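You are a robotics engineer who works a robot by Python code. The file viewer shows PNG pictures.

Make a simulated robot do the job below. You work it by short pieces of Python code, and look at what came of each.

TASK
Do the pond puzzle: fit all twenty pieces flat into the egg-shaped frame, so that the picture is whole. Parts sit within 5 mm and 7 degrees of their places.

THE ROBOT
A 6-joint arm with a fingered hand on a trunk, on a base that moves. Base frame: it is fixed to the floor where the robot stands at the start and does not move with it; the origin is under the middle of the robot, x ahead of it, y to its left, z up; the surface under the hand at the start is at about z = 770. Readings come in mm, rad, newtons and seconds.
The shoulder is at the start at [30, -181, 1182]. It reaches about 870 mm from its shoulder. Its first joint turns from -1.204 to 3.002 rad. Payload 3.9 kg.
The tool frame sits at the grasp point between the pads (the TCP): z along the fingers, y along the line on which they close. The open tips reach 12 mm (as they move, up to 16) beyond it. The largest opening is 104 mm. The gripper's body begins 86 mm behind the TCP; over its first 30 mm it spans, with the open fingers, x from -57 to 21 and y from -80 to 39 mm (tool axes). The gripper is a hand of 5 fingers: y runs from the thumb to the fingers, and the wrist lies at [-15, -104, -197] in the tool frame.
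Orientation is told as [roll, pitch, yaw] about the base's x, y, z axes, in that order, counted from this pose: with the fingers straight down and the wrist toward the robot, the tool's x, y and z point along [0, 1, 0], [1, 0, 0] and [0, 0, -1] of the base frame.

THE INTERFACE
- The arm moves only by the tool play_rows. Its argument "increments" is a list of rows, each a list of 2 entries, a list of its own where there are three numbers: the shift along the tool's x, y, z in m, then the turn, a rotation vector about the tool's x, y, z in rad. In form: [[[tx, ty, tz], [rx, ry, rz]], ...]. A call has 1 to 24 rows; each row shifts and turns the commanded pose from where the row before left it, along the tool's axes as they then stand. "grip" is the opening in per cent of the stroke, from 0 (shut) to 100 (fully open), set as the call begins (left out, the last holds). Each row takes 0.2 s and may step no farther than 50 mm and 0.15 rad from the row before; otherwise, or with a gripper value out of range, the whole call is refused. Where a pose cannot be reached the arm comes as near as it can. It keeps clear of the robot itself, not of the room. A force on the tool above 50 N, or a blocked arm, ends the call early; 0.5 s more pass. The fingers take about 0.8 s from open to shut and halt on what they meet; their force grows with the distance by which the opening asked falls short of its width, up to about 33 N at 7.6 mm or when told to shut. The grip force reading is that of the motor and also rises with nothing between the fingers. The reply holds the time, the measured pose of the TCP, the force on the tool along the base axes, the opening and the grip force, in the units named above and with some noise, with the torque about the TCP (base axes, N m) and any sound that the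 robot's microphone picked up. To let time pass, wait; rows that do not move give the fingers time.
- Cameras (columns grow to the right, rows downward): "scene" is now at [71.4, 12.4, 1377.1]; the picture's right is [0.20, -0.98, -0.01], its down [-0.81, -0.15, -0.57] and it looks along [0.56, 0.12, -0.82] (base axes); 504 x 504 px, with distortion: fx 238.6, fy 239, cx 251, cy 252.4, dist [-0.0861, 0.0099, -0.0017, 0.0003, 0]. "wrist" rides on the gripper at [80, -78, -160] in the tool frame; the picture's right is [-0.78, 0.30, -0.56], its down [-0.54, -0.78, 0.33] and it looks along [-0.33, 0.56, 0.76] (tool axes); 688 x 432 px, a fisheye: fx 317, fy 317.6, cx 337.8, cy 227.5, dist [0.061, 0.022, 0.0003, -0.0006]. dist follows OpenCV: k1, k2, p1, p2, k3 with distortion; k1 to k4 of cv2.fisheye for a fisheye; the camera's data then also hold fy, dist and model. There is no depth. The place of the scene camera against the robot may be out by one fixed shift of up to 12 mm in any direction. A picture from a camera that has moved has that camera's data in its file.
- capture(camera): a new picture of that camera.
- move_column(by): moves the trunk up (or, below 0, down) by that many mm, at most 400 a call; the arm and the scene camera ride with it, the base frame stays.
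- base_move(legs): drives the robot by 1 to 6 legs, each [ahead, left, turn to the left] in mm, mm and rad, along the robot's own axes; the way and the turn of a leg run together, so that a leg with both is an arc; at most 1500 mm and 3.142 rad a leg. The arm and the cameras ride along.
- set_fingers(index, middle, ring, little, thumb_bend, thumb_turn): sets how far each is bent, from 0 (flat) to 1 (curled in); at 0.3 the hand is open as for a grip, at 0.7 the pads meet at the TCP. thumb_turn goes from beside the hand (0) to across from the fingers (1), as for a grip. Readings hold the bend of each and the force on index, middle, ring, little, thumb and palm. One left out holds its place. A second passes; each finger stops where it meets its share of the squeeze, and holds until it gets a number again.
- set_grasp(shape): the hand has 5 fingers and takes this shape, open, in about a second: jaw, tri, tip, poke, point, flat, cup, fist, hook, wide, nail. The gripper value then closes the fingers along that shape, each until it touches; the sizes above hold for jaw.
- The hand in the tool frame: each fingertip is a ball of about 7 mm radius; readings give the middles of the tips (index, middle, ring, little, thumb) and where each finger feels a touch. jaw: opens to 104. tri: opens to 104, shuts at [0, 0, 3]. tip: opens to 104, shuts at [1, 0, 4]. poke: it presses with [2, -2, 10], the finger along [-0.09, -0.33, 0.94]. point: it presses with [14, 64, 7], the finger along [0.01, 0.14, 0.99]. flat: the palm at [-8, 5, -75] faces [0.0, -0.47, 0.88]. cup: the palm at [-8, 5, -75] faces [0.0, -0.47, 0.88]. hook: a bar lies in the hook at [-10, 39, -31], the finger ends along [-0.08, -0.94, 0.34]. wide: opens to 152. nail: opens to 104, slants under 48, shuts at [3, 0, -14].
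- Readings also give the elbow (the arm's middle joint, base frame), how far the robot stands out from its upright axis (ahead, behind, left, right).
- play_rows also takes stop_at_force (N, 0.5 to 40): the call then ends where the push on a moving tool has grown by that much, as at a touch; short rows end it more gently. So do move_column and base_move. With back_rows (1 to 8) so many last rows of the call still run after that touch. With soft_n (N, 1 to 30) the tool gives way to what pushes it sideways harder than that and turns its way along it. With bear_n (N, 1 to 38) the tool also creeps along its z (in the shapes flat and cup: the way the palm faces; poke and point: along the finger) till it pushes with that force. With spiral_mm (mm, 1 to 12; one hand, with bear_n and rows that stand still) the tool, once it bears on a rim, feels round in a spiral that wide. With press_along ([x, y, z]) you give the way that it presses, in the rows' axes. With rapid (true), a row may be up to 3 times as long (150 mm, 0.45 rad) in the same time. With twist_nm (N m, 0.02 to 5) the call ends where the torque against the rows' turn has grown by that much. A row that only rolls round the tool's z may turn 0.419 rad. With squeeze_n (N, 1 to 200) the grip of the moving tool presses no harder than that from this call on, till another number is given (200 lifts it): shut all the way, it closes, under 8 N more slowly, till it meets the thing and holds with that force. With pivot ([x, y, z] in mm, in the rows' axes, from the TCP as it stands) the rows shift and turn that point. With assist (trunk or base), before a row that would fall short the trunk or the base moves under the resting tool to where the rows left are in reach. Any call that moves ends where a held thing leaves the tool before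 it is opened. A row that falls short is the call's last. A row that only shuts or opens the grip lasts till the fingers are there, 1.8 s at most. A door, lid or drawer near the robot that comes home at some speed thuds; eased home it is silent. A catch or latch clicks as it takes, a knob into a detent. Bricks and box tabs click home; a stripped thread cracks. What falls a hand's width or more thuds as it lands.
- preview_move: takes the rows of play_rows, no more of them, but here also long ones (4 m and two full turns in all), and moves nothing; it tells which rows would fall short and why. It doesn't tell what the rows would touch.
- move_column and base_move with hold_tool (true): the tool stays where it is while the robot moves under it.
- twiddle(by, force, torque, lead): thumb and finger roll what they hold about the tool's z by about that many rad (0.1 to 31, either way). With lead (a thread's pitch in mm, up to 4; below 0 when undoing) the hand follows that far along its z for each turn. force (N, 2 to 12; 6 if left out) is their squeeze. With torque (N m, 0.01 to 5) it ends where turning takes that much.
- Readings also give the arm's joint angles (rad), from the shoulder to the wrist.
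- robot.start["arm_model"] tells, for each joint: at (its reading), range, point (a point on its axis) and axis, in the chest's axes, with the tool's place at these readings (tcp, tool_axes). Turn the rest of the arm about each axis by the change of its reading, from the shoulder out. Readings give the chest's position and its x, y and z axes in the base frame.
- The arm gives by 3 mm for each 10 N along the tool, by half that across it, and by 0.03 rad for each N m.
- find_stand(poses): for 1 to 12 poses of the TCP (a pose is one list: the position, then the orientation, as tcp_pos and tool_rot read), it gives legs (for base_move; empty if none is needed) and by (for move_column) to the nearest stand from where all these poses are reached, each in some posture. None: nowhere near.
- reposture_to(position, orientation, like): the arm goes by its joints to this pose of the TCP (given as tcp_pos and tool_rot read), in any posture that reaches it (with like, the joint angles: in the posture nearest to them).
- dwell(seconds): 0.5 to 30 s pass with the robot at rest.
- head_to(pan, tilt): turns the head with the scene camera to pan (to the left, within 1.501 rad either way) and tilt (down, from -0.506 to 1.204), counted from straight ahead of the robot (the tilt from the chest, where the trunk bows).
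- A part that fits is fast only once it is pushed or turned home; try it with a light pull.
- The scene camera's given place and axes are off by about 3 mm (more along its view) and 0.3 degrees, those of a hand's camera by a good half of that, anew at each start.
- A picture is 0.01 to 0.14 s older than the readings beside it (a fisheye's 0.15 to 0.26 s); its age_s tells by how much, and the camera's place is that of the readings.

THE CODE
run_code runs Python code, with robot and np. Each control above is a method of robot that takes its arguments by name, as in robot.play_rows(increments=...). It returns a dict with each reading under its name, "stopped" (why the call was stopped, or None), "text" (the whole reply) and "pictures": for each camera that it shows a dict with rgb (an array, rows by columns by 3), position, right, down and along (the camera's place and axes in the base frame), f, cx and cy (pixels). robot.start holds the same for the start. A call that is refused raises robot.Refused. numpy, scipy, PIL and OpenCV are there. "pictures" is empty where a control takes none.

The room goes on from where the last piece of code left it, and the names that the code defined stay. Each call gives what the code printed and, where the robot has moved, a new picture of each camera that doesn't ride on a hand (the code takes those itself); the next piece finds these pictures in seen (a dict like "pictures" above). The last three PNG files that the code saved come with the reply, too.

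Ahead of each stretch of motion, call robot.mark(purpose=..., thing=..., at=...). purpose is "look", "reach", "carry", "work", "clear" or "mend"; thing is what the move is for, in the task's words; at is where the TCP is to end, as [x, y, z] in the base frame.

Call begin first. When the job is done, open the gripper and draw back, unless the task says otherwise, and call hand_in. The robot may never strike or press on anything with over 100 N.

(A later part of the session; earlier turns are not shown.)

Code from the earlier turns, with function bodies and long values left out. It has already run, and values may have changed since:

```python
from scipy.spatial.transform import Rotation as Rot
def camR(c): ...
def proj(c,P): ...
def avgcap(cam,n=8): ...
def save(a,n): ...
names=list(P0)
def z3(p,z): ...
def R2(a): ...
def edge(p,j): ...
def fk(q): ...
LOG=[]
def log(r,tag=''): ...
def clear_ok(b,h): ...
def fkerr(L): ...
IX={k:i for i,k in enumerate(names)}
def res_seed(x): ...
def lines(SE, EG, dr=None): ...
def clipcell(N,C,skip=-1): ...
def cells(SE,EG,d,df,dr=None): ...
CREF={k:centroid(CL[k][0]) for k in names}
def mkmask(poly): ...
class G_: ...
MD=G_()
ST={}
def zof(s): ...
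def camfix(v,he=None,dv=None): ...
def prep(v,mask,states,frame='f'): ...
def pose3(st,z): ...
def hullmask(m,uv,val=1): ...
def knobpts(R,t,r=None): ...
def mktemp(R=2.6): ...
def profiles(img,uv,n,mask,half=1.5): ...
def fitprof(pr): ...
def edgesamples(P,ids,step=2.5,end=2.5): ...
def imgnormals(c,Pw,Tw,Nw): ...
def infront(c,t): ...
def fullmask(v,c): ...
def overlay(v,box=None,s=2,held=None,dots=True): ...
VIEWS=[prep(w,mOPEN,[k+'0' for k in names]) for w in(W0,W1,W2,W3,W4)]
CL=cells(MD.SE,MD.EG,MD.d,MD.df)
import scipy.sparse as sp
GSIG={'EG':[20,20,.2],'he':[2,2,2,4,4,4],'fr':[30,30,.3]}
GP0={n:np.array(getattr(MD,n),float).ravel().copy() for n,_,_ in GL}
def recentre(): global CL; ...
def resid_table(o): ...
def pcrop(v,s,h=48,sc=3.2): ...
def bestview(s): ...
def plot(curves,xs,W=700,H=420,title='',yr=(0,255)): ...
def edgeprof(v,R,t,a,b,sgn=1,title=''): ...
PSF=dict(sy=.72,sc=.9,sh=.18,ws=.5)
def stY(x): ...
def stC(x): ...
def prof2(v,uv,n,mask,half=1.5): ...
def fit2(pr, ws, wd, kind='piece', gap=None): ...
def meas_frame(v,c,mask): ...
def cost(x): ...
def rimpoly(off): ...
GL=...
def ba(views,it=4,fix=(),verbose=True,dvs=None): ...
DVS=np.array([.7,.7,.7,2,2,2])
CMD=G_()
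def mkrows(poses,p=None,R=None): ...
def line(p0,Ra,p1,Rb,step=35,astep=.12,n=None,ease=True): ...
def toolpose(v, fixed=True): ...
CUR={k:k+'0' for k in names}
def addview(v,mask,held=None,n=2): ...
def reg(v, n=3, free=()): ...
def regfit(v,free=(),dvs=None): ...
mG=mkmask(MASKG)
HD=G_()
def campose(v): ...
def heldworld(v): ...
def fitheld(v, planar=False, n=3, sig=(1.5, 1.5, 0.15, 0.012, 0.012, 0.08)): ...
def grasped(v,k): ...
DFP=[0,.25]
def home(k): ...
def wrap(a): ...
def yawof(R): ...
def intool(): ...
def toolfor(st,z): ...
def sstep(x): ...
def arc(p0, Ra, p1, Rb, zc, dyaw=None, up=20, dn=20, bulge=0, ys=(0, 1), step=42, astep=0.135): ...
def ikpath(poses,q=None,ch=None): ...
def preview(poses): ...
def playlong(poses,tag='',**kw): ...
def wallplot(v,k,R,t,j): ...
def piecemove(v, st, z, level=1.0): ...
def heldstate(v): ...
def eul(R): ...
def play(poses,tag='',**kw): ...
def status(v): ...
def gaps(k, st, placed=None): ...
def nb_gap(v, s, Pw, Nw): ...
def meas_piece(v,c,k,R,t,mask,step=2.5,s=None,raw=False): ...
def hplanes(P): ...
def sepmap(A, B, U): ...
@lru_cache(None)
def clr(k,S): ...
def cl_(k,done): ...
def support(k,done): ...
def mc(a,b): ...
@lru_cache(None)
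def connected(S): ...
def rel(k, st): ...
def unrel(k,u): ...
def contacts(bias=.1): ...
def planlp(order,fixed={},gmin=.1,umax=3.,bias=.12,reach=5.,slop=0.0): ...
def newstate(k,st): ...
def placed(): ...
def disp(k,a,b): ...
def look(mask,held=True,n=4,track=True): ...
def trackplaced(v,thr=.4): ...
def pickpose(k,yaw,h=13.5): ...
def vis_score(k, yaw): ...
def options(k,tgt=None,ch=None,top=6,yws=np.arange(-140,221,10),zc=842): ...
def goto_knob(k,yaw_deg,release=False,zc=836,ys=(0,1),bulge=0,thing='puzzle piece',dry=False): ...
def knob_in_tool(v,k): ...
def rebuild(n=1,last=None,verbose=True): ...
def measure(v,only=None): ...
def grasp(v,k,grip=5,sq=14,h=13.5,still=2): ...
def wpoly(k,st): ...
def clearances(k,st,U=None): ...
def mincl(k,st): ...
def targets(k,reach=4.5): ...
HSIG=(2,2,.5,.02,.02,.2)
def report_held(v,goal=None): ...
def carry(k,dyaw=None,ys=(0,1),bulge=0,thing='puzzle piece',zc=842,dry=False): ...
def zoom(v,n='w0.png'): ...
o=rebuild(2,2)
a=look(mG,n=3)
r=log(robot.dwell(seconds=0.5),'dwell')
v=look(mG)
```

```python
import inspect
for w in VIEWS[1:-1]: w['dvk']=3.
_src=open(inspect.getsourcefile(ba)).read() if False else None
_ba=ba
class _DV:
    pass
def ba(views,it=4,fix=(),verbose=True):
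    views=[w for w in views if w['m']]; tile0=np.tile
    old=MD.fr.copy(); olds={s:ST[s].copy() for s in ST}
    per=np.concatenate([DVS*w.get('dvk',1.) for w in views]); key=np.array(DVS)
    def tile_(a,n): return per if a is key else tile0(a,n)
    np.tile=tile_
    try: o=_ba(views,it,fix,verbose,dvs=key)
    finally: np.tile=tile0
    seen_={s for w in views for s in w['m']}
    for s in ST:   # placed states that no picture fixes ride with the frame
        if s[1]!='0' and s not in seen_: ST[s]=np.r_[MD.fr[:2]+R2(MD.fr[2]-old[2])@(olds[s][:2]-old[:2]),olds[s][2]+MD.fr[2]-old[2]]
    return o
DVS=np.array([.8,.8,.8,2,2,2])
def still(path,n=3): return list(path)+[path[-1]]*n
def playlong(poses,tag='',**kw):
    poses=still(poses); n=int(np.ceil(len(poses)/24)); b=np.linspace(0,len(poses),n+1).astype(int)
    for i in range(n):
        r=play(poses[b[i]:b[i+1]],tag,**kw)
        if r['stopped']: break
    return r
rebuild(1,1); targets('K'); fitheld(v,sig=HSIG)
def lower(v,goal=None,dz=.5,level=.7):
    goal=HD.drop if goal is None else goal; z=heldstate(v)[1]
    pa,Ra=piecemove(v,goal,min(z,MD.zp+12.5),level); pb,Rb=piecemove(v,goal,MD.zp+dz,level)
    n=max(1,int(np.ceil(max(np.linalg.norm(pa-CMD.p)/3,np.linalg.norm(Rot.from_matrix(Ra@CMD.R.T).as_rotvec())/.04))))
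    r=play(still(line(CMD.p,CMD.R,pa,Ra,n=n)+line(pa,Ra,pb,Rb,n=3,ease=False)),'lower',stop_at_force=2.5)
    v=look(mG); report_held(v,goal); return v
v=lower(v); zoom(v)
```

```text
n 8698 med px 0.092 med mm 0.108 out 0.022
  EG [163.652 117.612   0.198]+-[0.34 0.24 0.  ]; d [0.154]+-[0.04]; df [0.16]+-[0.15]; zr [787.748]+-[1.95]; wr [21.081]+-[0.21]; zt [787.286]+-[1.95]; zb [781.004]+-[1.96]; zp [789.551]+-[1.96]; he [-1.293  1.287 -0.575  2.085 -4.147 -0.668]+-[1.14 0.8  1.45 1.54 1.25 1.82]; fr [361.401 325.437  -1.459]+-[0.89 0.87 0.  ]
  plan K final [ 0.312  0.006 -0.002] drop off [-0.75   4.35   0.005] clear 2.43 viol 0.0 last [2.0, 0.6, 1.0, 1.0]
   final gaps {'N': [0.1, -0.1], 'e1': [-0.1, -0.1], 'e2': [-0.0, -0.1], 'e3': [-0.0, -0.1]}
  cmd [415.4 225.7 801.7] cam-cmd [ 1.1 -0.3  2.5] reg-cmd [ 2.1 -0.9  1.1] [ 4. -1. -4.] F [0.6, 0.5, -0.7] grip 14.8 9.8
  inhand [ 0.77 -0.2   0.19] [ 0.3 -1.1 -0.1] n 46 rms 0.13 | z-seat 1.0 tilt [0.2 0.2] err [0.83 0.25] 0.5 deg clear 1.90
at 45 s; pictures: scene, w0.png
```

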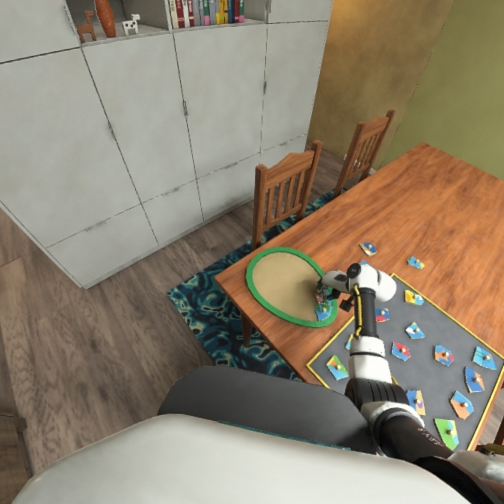

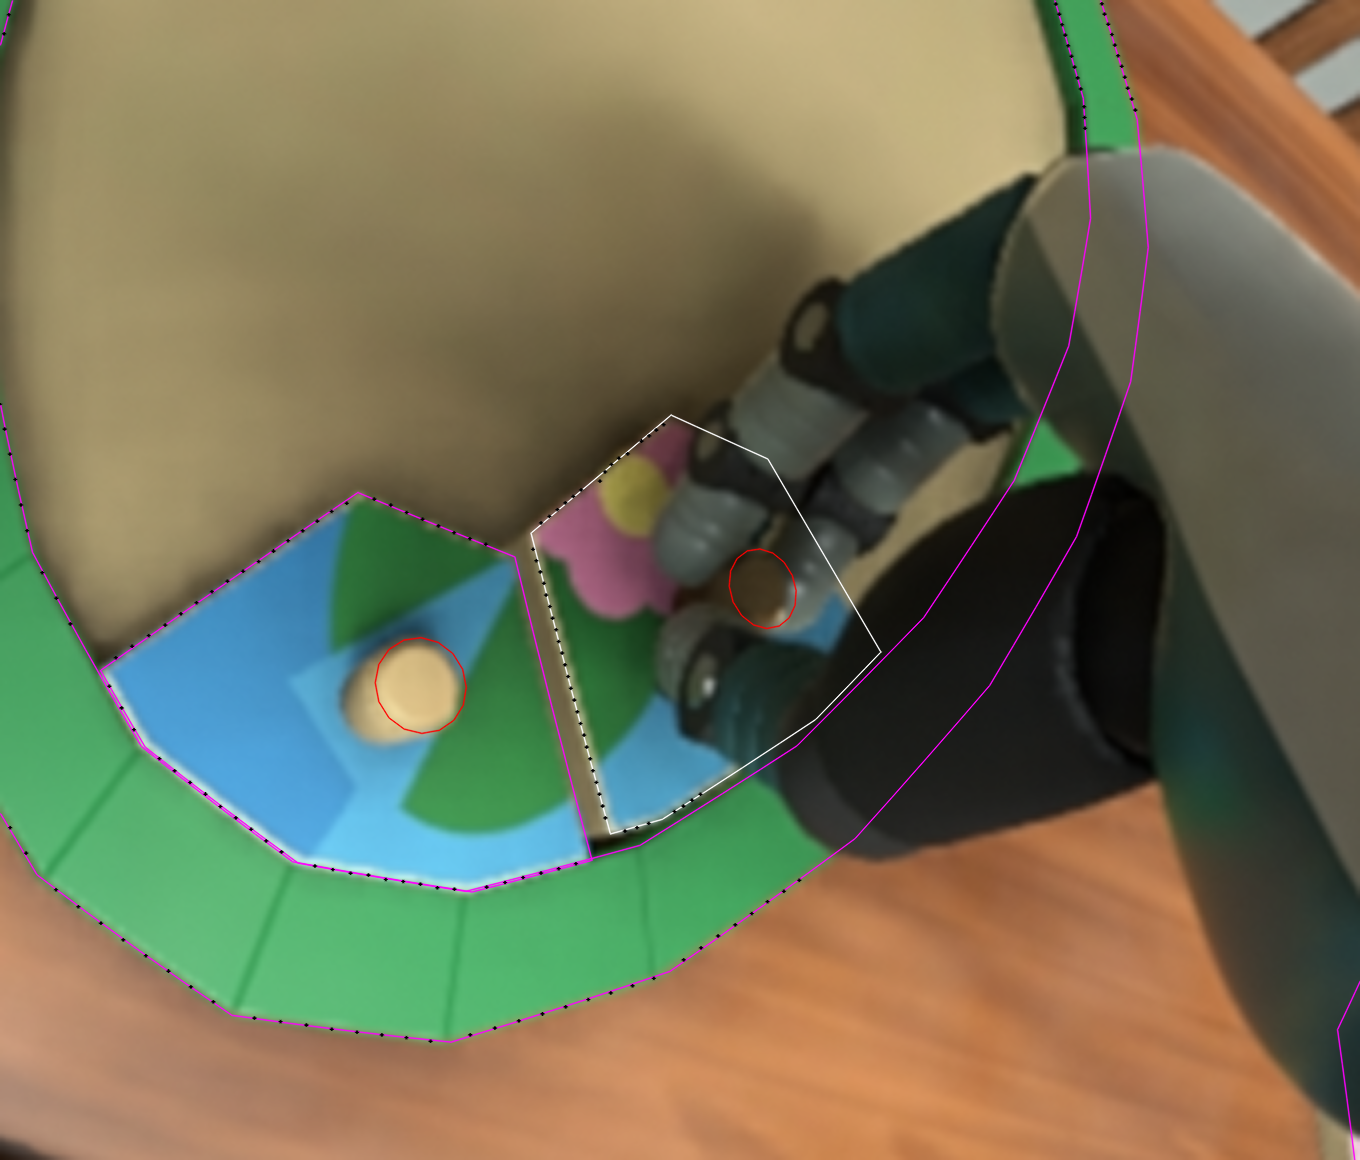

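```python
def ba(views,it=4,fix=(),verbose=True):
    views=[v for v in views if v['m']]; oldfr=MD.fr.copy()
    sts=sorted({s for v in views for s in v['m'] if s[0]!='#'}); si={s:i for i,s in enumerate(sts)}
    ray=[];vi=[];sx=[];pi=[];li=[];w=[];zi=[];sc=[]
    for a,v in enumerate(views):
        for s,r in v['m'].items():
            n=len(r['uv']); ray.append(r['ray']); vi+=[a]*n; w.append(r['w']*np.clip(r['sc'],0,1)**.5); sc.append(r['sc'])
            if s[0]=='#': sx+=[len(sts)]*n; pi+=[20+r['side']]*n; li.append(r['li']+20); zi+=[3]*n
            else: sx+=[si[s]]*n; pi+=[IX[s[0]]]*n; li.append(r['li']); zi+=[(1 if s[0] in'ABC' else 0) if s[1]=='0' else 2]*n
    ray=np.concatenate(ray);w=np.concatenate(w);li=np.concatenate(li);sc=np.concatenate(sc);vi,sx,pi,zi=map(np.array,(vi,sx,pi,zi))
    RV=np.array([camR(v) for v in views]);PV=np.array([v['position'] for v in views])
    cref=np.array([CREF[k] for k in names]+[[0,0]]*2)[pi]
    g=np.concatenate([np.array(getattr(MD,n),float).ravel() for n,_,_ in GL]); g0=np.concatenate([GP0[n] for n,_,_ in GL])
    gs=np.concatenate([np.full(m,1e-5) if n in fix else (np.array(GSIG[n],float) if s is None else np.full(m,s)) for n,m,s in GL])
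    sl={};o=0
    for n,m,_ in GL: sl[n]=slice(o,o+m); o+=m
    for n in fix: g0[sl[n]]=g[sl[n]]
    S=np.array([ST[s] for s in sts]).reshape(-1,3);D=np.array([v['dv'] for v in views]); h0=[None]
    def geo(g,S,D):
        e=D+g[sl['he']]; Rn=Rot.from_rotvec(e[:,3:]*1e-3).as_matrix()@RV; pos=PV+np.einsum('nji,nj->ni',RV,e[:,:3])
        d=np.einsum('nj,nji->ni',ray,Rn[vi]); z=np.array([g[sl[n]][0] for n in('zt','zb','zp','zr')])[zi]
        SS=np.vstack([S,g[sl['fr']]]); p=pos[vi]; t=(z-p[:,2])/d[:,2]
        if h0[0] is None: h0[0]=t
        q=p[:,:2]+d[:,:2]*t[:,None]-SS[sx,:2]; cs,sn=np.cos(SS[:,2])[sx],np.sin(SS[:,2])[sx]
        return np.stack([q[:,0]*cs+q[:,1]*sn,-q[:,0]*sn+q[:,1]*cs],1)+cref,h0[0]/t
    def f(g,S,D,l=None):
        N,C,en,ec=lines(g[sl['SE']].reshape(-1,2),g[sl['EG']],g[sl['dr']])
        C=C-np.r_[np.full(20,g[sl['d']][0]),np.full(24,g[sl['df']][0])]
        N=np.concatenate([N,N[:2]]);C=np.concatenate([C,[np.r_[np.zeros(20),ec],np.r_[np.zeros(20),ec+g[sl['wr']][0]+g[sl['dw']]]]])
        l,k=geo(g,S,D) if l is None else l
        return ((l*N[pi,li]).sum(1)-C[pi,li])*k
    shape=np.zeros(len(g),bool)
    for n in('SE','EG','d','df','wr','dr','dw'): shape[sl[n]]=True
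    n=len(w);ar=np.arange(n)
    for _ in range(it):
        l0=geo(g,S,D); r=f(g,S,D,l0); ww=w/np.sqrt(1+(r*w/2)**2); rr=[];cc=[];vv=[]
        for j in range(len(g)):
            if gs[j]>1e-4:
                x=g.copy();x[j]+=1e-5;dd=(f(x,S,D,l0 if shape[j] else None)-r)/1e-5; m=dd!=0; rr.append(ar[m]);cc.append(np.full(m.sum(),j));vv.append(dd[m])
        m=sx<len(sts)
        for j in range(3): x=S.copy();x[:,j]+=1e-5; dd=(f(g,x,D)-r)/1e-5; rr.append(ar[m]);cc.append(len(g)+sx[m]*3+j);vv.append(dd[m])
        for j in range(6): x=D.copy();x[:,j]+=1e-4; dd=(f(g,S,x)-r)/1e-4; rr.append(ar);cc.append(len(g)+S.size+vi*6+j);vv.append(dd)
        J=sp.csr_matrix((np.concatenate(vv),(np.concatenate(rr),np.concatenate(cc))),shape=(n,len(g)+S.size+D.size))
        J=sp.diags(ww*.5)@J; pr=1/np.r_[gs,np.tile([3,3,.1],len(sts)),np.concatenate([DVS*v.get('dvk',1.) for v in views])]**2
        H=(J.T@J).toarray()+np.diag(pr); b=J.T@(r*ww*.5)+pr*np.r_[g-g0,np.zeros(S.size),D.ravel()]
        for (n1,n2,mu,sg) in(('df','d',DFP[0],DFP[1]),('zp','zr',3.,.5)):
            a=np.zeros(len(b)); a[sl[n1]]=1; a[sl[n2]]=-1; H+=np.outer(a,a)/sg**2; b+=a*(a[:len(g)]@g-mu)/sg**2
        dx=-np.linalg.solve(H,b); g=g+dx[:len(g)]; S=S+dx[len(g):len(g)+S.size].reshape(-1,3); D=D+dx[len(g)+S.size:].reshape(-1,6)
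    r=f(g,S,D); cov=np.sqrt(np.diag(np.linalg.inv(H)))
    for nme,m_,_ in GL:
        x=g[sl[nme]]; setattr(MD,nme,x.reshape(-1,2) if nme=='SE' else (float(x[0]) if m_==1 else x))
    for s in ST:
        if s in si: ST[s]=S[si[s]]
        elif s[1]!='0': ST[s]=np.r_[MD.fr[:2]+R2(MD.fr[2]-oldfr[2])@(ST[s][:2]-oldfr[:2]),ST[s][2]+MD.fr[2]-oldfr[2]]
    for v,d in zip(views,D): v['dv']=d
    MD.sig={s:cov[len(g)+3*si[s]:len(g)+3*si[s]+3] for s in sts}
    globals()['CL']=cells(MD.SE,MD.EG,MD.d,MD.df,MD.dr)
    if verbose: print('  BA n',n,'px',np.median(np.abs(r*sc)).round(3),'; '.join('%s %s'%(nme,g[sl[nme]].round(2)) for nme,m_,_ in GL if m_<10 and nme not in fix))
    return dict(r=r,vi=vi,pi=pi,li=li,sc=sc,w=w)
a0=MD.EG[0]; o=rebuild(1,0 or None); o=rebuild(2,1); HD.t0=HD.t0*MD.EG[0]/a0; HD.t=HD.t*MD.EG[0]/a0
print([w['dv'].round(1).tolist() for w in VIEWS[-3:]])
targets('K'); report_held(v,HD.drop)
def pushdir(k,fin):
    # mean outward normal of the edges that will touch
    P,ids=CL[k]; n,_=hplanes(wpoly(k,fin)); g=gaps(k,fin); acc={}
    for a,j in enumerate(ids):
        key=names[j] if j<20 else 'e%d'%(j-20); L=np.linalg.norm(np.subtract(*edge(P,a)))
        if key in g and min(g[key])<.45 and L>12: acc.setdefault('rim' if j>=20 else key,[]).append(n[a]*L)
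    if not acc: return np.zeros(2)
    ns=np.array([np.sum(x,0)/np.linalg.norm(np.sum(x,0)) for x in acc.values()]); d=np.linalg.solve(ns.T@ns+.12*np.eye(2),ns.sum(0))
    return d/max(1,np.linalg.norm(d)/1.6)
def slide(v,over=.6,dz=0,n=None,F=6):
    k=HD.k; st,z,_=heldstate(v); goal=HD.fin+np.r_[pushdir(k,HD.fin)*over,0]
    pb,Rb=piecemove(v,goal,MD.zp+dz,level=.5); n=n or max(1,int(np.ceil(np.linalg.norm(pb-CMD.p)/2)))
    play(still(line(CMD.p,CMD.R,pb,Rb,n=n,ease=False)),'slide',stop_at_force=F)
    v=look(mG); st,z=report_held(v,HD.fin); print('   gaps',gaps(k,st)); return v
v=slide(v); zoom(v)
```

```text
BA n 9087 px 0.096 EG [164.16 118.04   0.2 ]; d [0.09]; df [0.25]; zr [787.16]; wr [21.02]; zt [786.74]; zb [780.35]; zp [789.1]; he [-1.25  1.06 -0.58  2.89 -3.37  0.4 ]; fr [360.92 326.35  -1.46]
  BA n 9089 px 0.097 EG [164.33 118.16   0.2 ]; d [0.09]; df [0.24]; zr [786.94]; wr [21.04]; zt [786.53]; zb [780.14]; zp [788.9]; he [-1.13  1.07 -0.56  2.9  -3.36  0.44]; fr [361.04 326.62  -1.46]
[[2.3, -2.0, -3.4, 0.8, -1.2, 0.7], [-0.7, -0.2, -0.2, 0.6, -0.3, 0.6], [-0.0, 0.5, 1.1, 1.7, 2.0, 1.7]]
  plan K final [ 0.267  0.169 -0.   ] drop off [-0.9   4.35  0.  ] clear 2.51 viol 0.0 last [1.9, 0.5, 0.8, 0.8]
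   final gaps {'N': [0.2, 0.2], 'e1': [-0.1, -0.1], 'e2': [-0.1, -0.1], 'e3': [-0.0, -0.1]}
  cmd [415.4 225.7 801.7] cam-cmd [ 1.1 -0.3  2.5] reg-cmd [ 1.6 -0.4  1.2] [ 4. -1. -5.] F [0.6, 0.5, -0.7] grip 14.8 9.8
  inhand [ 0.71 -0.11  0.14] [ 0.4 -1.1 -0.4] n 47 rms 0.14 | z-seat 1.1 tilt [0.1 0.3] err [0.82 0.08] 0.4 deg clear 1.90
  shifted:  N(-0.4,0.0,-0.6)
  cmd [415.5 220.3 800.6] cam-cmd [0.6 0.4 2.4] reg-cmd [ 1.1 -0.1  1.9] [ 4. -2. -3.] F [1.6, 1.9, -0.3] grip 14.3 9.8
  inhand [0.37 0.34 0.08] [-0.1 -0.3 -1.7] n 44 rms 0.09 | z-seat 0.6 tilt [ 0.6 -0.6] err [-0.13  0.02] -1.2 deg clear -0.45
   gaps {'N': [0.6, 0.2], 'e1': [0.6, 0.4], 'e2': [0.6, -0.2], 'e3': [-0.0, -0.4]}
at 46 s; pictures: scene, w0.png
```

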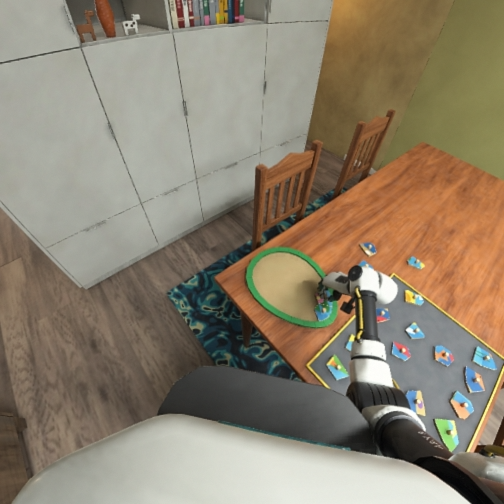

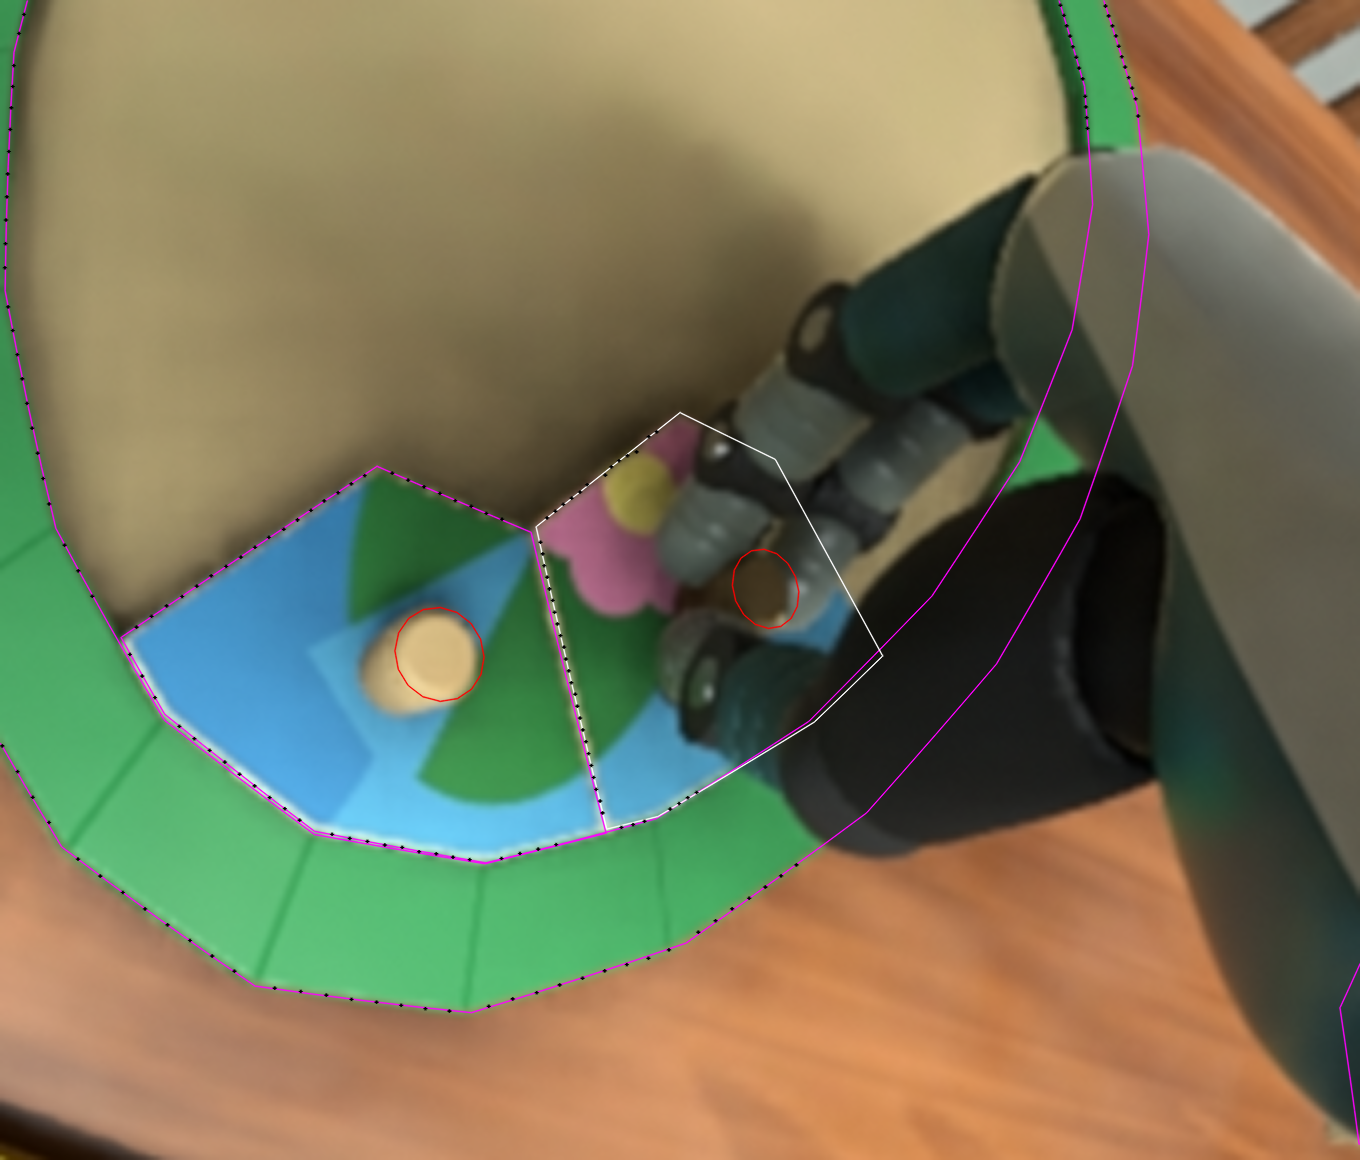

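```python
# allow for the outward bias of bright edges on the dark tray
import types
MD.bt=0.15
_meas_piece=meas_piece
def meas_piece(v,c,k,R,t,mask,step=2.5,s=None,raw=False):
    return _meas_piece(v,c,k,R,t,mask,step,s,raw)
def done_piece(v):
    k=HD.k; R,t=heldworld(v); st=heldstate(v)[0]; newstate(k,st)
done_piece(v)
op=options('Q'); print(op)
```

```text
[(np.float64(0.24), 0.34, 90, -9, (0, 1), 0, 0.08), (np.float64(0.235), 0.37, 100, -9, (0, 1), 0, 0.09), (np.float64(0.23), 0.33, 80, -9, (0, 1), 0, 0.08), (np.float64(0.21), 0.4, 110, -9, (0, 1), 0, 0.11), (np.float64(0.207), 0.29, 70, -9, (0, 1), 0, 0.08), (np.float64(0.19), 0.32, 120, -9, (0, 1), 0, 0.12)]
at 46 s; pictures: none, as the robot has not moved
```

```python
def meas_piece(v,c,k,R,t,mask,step=2.5,s=None,raw=False):
    P,ids=CL[k]; p,tg,li=edgesamples(P-CREF[k],ids,step)
    Pw=z3(p,0)@R.T+t; Tw=z3(tg,0)@R.T; Nw=z3(np.stack([tg[:,1],-tg[:,0]],1),0)@R.T
    uv,n,sc=imgnormals(c,Pw,Tw,Nw)
    pr,bad=prof2(v,uv,n,mask); m=~bad&(sc>.35)
    e=dict(uv=np.zeros((0,2)),li=li[:0],w=sc[:0],sc=sc[:0],t0=sc[:0],p=p[:0])
    if m.sum()<3: return e
    uv,n,sc,pr,li,p,Pw,Nw=uv[m],n[m],sc[m],pr[m],li[m],p[m],Pw[m],Nw[m]
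    wd=np.maximum(((proj(c,Pw-R[:,2]*MD.th)-uv)*n).sum(1),0)
    g,z,isp=nb_gap(v,s,Pw,Nw); low=Pw[:,2]-MD.th<z+.5
    Po=Pw+Nw*np.where(low,np.maximum(g,.3),g)[:,None]; Po[:,2]=z; wo=((proj(c,Po)-uv)*n).sum(1)
    adj=(g<15)&(wo<4.5)&(wo>-.5)&(low|(wd<.3)); wd=np.where(adj,np.maximum(wo,0),wd)
    t0,sig,E,co=fit2(pr,PSF['ws']*sc,wd,gap=adj*isp)
    if raw: return t0,sig,E,co
    ok=(sig<.33)
    if np.linalg.norm(t[:2]-MD.fr[:2])>200: t0=t0-MD.bt
    return dict(uv=(uv+n*t0[:,None])[ok],li=li[ok],w=(sc/np.hypot(sig,.13)*np.where(adj&(wd<2.5),.45,1))[ok],sc=sc[ok],t0=t0[ok],p=p[ok])
def grasp(v,k,grip=5,sq=14,h=14.,still_=4):
    d=knob_in_tool(v,k)-[0,2.,h]; p0,R_=v['cmd']
    play(line(CMD.p,CMD.R,p0+R_@d,CMD.R,n=3),'down')
    r=play([(CMD.p,CMD.R)]*still_,'close',grip=grip,squeeze_n=sq); print('  grip',r['grip_force'],r['opening'],r['finger forces'],r['contact_force'],r['time'])
    w=avgcap('wrist',4); w['cmd']=(CMD.p.copy(),CMD.R.copy()); grasped(w,k); return w
def grasped(v,k):
    s=CUR[k]; CUR[k]=None; R,t=pose3(ST[s],zof(s))
    addview(v,mG,(k,R,t)); reg(v,4)
    p,Rc=campose(v); tp_,Rt=toolpose(v); t=np.r_[(t+tp_+Rt@[-1,3,14])[:2]/2,t[2]]
    HD.k=k; HD.R=HD.R0=Rc@R; HD.t=HD.t0=Rc@(t-p)
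    x=fitheld(v,True,6); HD.R0,HD.t0=HD.R,HD.t
    print('  grasp turned it',np.degrees(x[5]).round(1),'deg; sd',HD.sd[[0,1,5]].round(3),'n',HD.n,'rms',HD.rms.round(2),'in tool',(Rt.T@(heldworld(v)[1]-tp_)).round(1))
v=goto_knob('Q',90,release=True,thing='puzzle piece with the beak')
rebuild(1); print(knob_in_tool(v,'Q'))
assert np.abs(knob_in_tool(v,'Q')-[0,1.8,42]).max()<5
w=grasp(v,'Q'); zoom(w,'w1.png')
targets('Q'); v=carry('Q',thing='puzzle piece with the beak'); zoom(v)
```

```text
cmd [288.1  28.2 828.5] cam-cmd [-1.   3.1 -0.3] reg-cmd [ 1.2  3.4 -0.1] [ 3.  1. -4.] F [0.0, 0.6, 0.6] grip 0.0 31.6
  BA n 9756 px 0.094 EG [164.77 118.44   0.2 ]; d [0.26]; df [0.39]; zr [786.49]; wr [21.1]; zt [786.15]; zb [779.8]; zp [789.24]; he [-0.91  1.35 -0.51  3.45 -3.34 -0.17]; fr [360.98 327.09  -1.46]
[ 0.861 -1.819 42.025]
  grip 8.4 7.8 [4.5, 4.5, 0.0, 0.0, 6.6, 0.0] [0.5, -1.6, -0.2] 54.0
  grasp turned it -2.0 deg; sd [0.065 0.054 0.004] n 47 rms 0.11 in tool [-2.4  2.1 15.9]
  plan Q final [ 0.307  0.354 -0.   ] drop off [-2.1    3.9    0.005] clear 2.61 viol 0.0 last [2.4, 1.0, 1.3, 1.5]
   final gaps {'K': [0.3, 1.1], 'e3': [-0.1, -0.1], 'e4': [-0.1, -0.1], 'e5': [-0.0, -0.0]}
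  shifted:  K(-0.9,-0.6,1.0)
  cmd [442.4 278.8 819.1] cam-cmd [-1.8 -0.4  2.8] reg-cmd [-1.9  0.2  2.2] [ 0. -2.  0.] F [-0.4, -0.4, -0.4] grip 3.0 6.1
  inhand [ 1.43 -0.89  0.01] [ 1.9 -0.2  0.2] n 48 rms 0.07 | z-seat 16.2 tilt [-2.1 -0.1] err [-2.28 -1.29] 0.2 deg clear 1.58
at 58 s; pictures: scene, w1.png, w0.png
```

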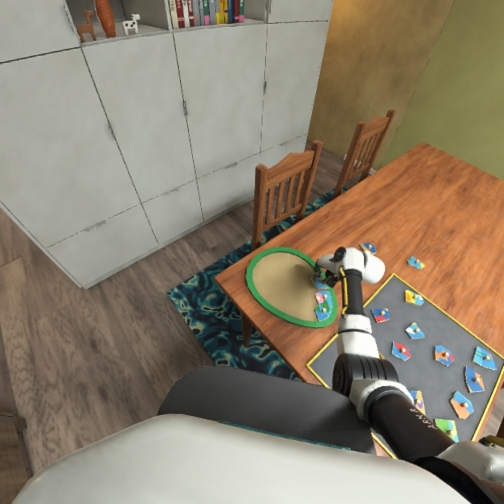

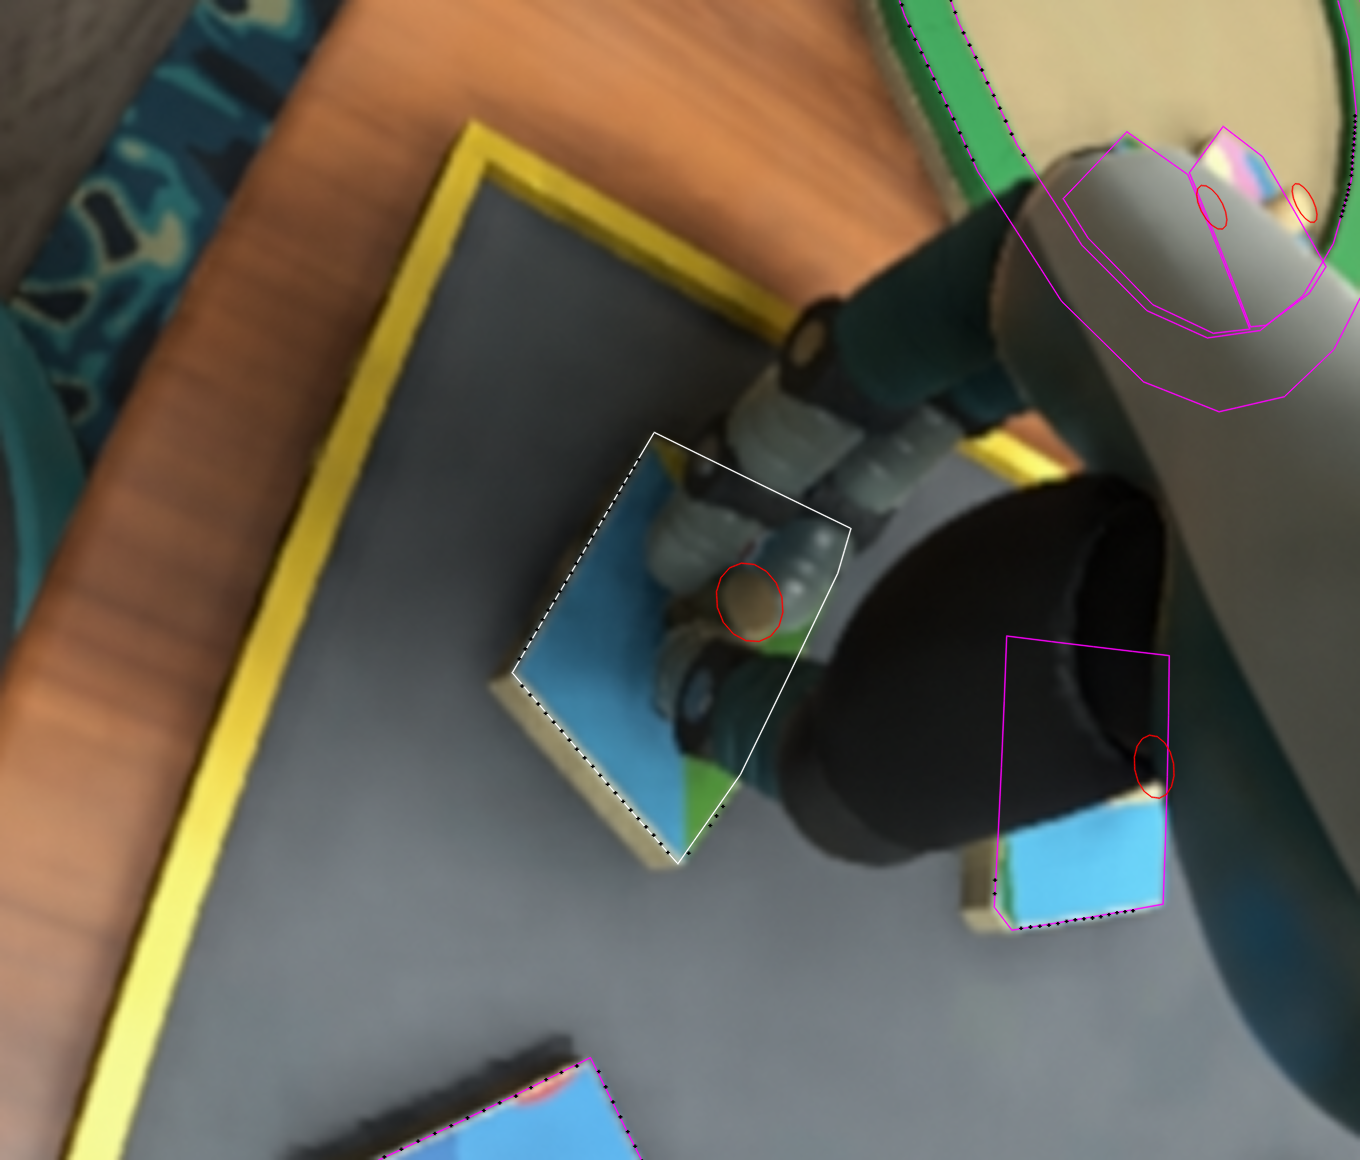

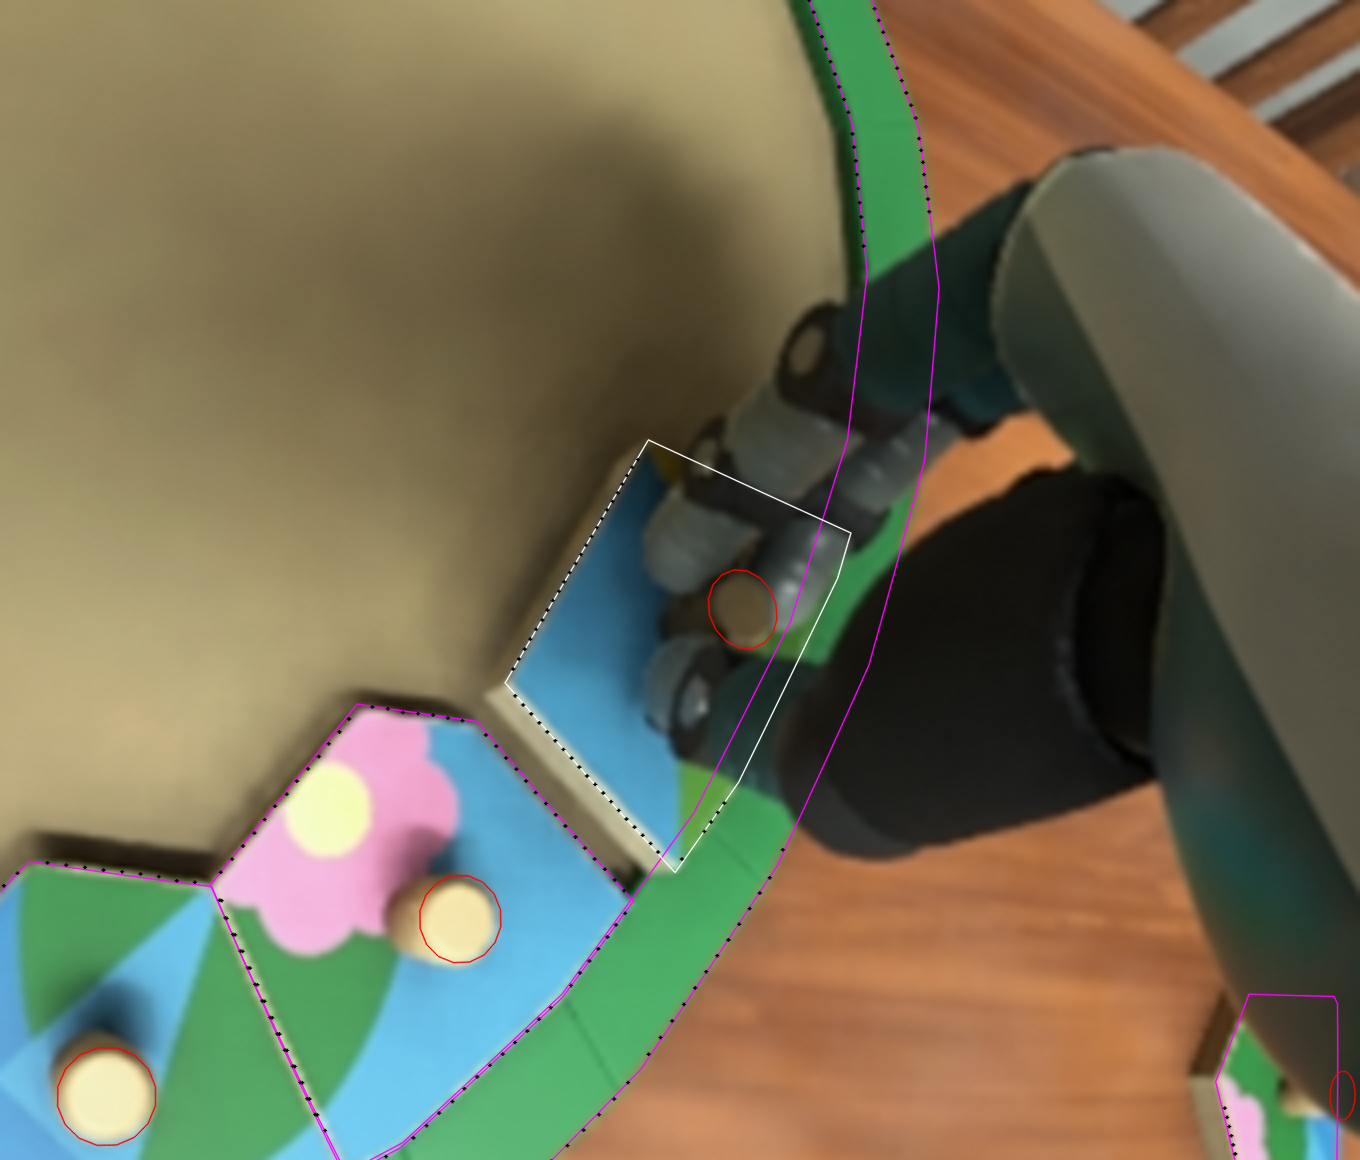

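```python
def allgaps():
    for s in placed(): print('  ',s,rel(s[0],ST[s]).round(3),gaps(s[0],ST[s]))
rebuild(1,2); allgaps(); targets('Q'); fitheld(v,sig=HSIG)
v=lower(v,dz=0); zoom(v)
```

```text
BA n 10406 px 0.095 EG [165.01 118.53   0.2 ]; d [0.28]; df [0.41]; zr [786.42]; wr [21.12]; zt [786.07]; zb [779.8]; zp [788.86]; he [-0.75  1.45 -0.45  3.58 -3.37 -0.88]; fr [361.16 327.28  -1.46]
   K2 [ 0.867 -0.749 -0.004] {'N': [-0.1, 0.3], 'e1': [0.2, 0.2], 'e2': [0.5, 0.4], 'e3': [0.6, 0.5]}
   N3 [ 0.233 -0.573 -0.012] {'K': [0.3, -0.1], 'e22': [0.2, 0.0], 'e23': [0.3, 0.0], 'e0': [0.4, 0.1], 'e1': [0.5, 0.2]}
  plan Q final [ 0.664  0.071 -0.   ] drop off [-2.4    3.75   0.005] clear 3.13 viol 0.0 last [2.4, 1.1, 1.4, 1.6]
   final gaps {'K': [1.2, 1.3], 'e3': [0.0, 0.0], 'e4': [0.1, 0.1], 'e5': [0.2, 0.2]}
  cmd [444.5 279.7 802.6] cam-cmd [ 0.9 -0.2  2.1] reg-cmd [-0.7 -0.   1.5] [-0. -3.  2.] F [-0.2, 0.7, -0.1] grip 2.9 4.0
  inhand [ 1.27 -0.51  0.01] [ 1.7 -0.3 -1.3] n 51 rms 0.05 | z-seat -0.7 tilt [-0.6  0.2] err [1.53 0.  ] -1.4 deg clear 0.86
at 61 s; pictures: scene, w0.png
```

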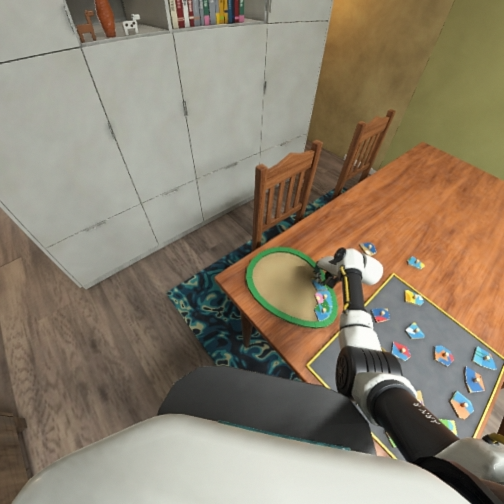

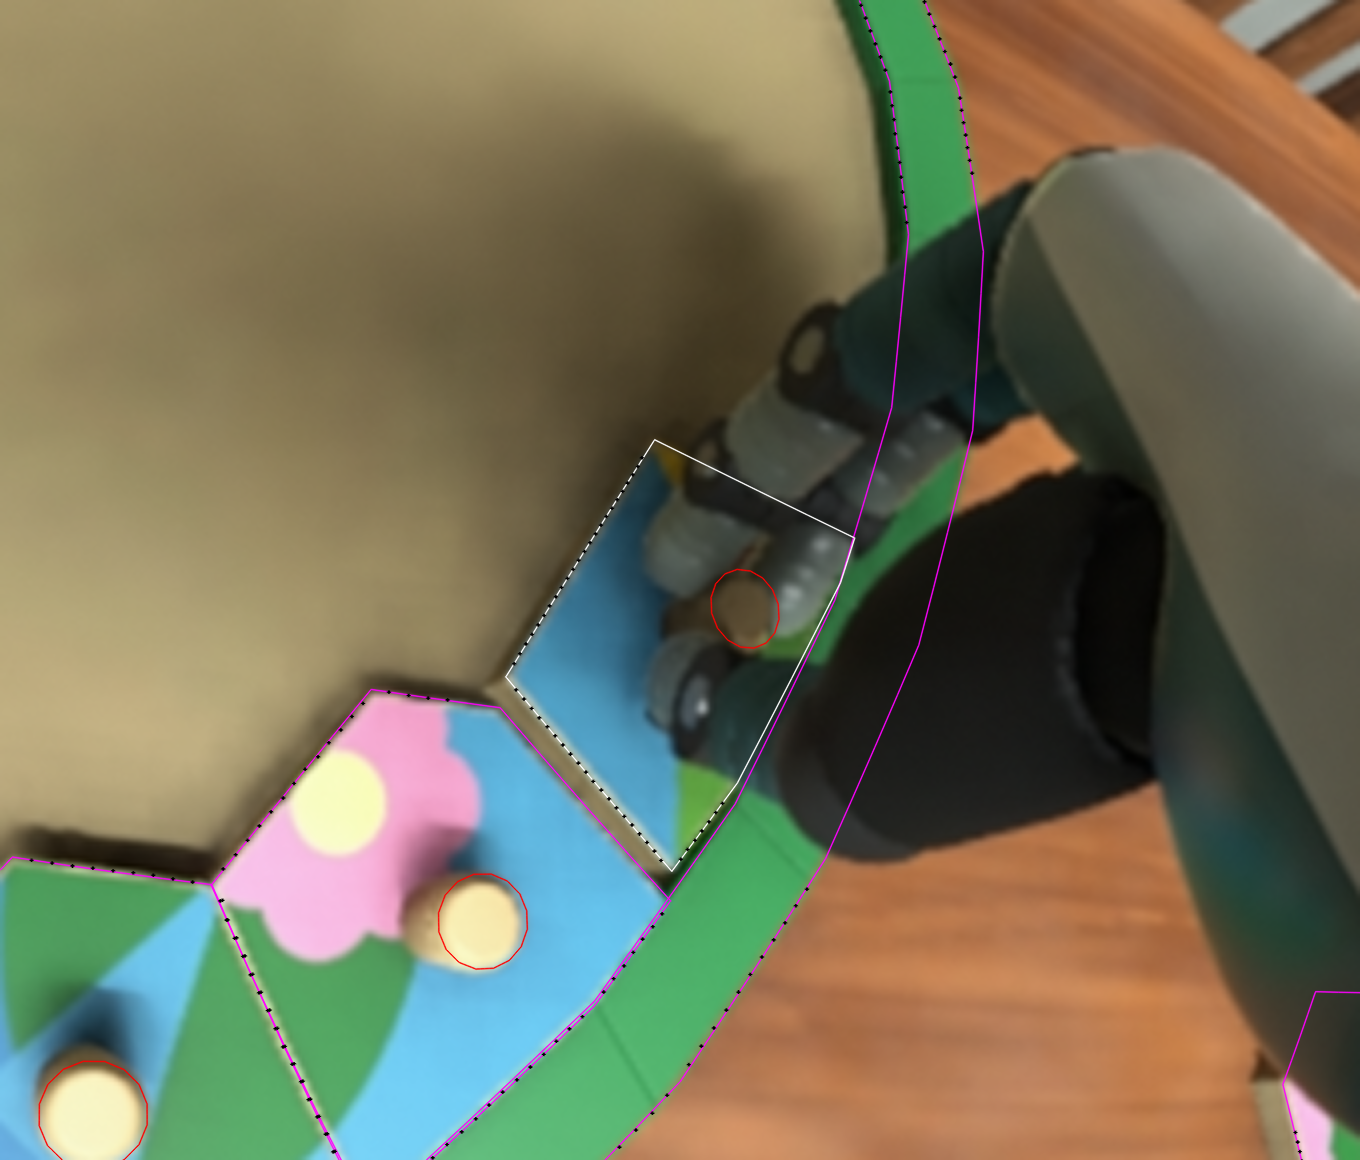

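```python
v=slide(v,over=.7,dz=-.5); zoom(v)
print(options('R'))
```

```text
cmd [446.  275.7 802.8] cam-cmd [ 0.7 -0.   2. ] reg-cmd [-0.5  0.8  1.1] [-1. -0. -0.] F [-1.2, 1.1, 1.0] grip 3.0 5.1
  inhand [ 1.11 -0.56 -0.07] [ 0.4  0.2 -1.5] n 48 rms 0.06 | z-seat -1.0 tilt [ 1.2 -0.2] err [0.44 0.76] -0.3 deg clear -0.33
   gaps {'K': [2.1, 2.0], 'e3': [0.1, -0.0], 'e4': [-0.0, -0.3], 'e5': [-0.3, -0.3]}
[(np.float64(0.225), 0.31, 100, -4, (0, 1), 0, 0.09), (np.float64(0.213), 0.34, 110, -4, (0, 1), 0, 0.09), (np.float64(0.202), 0.26, 90, -4, (0, 1), 0, 0.09), (np.float64(0.201), 0.37, 120, -4, (0, 1), 0, 0.09), (np.float64(0.191), 0.32, 130, -4, (0, 1), 0, 0.09), (np.float64(0.153), 0.21, 80, -4, (0, 1), 0, 0.08)]
at 63 s; pictures: scene, w0.png
```

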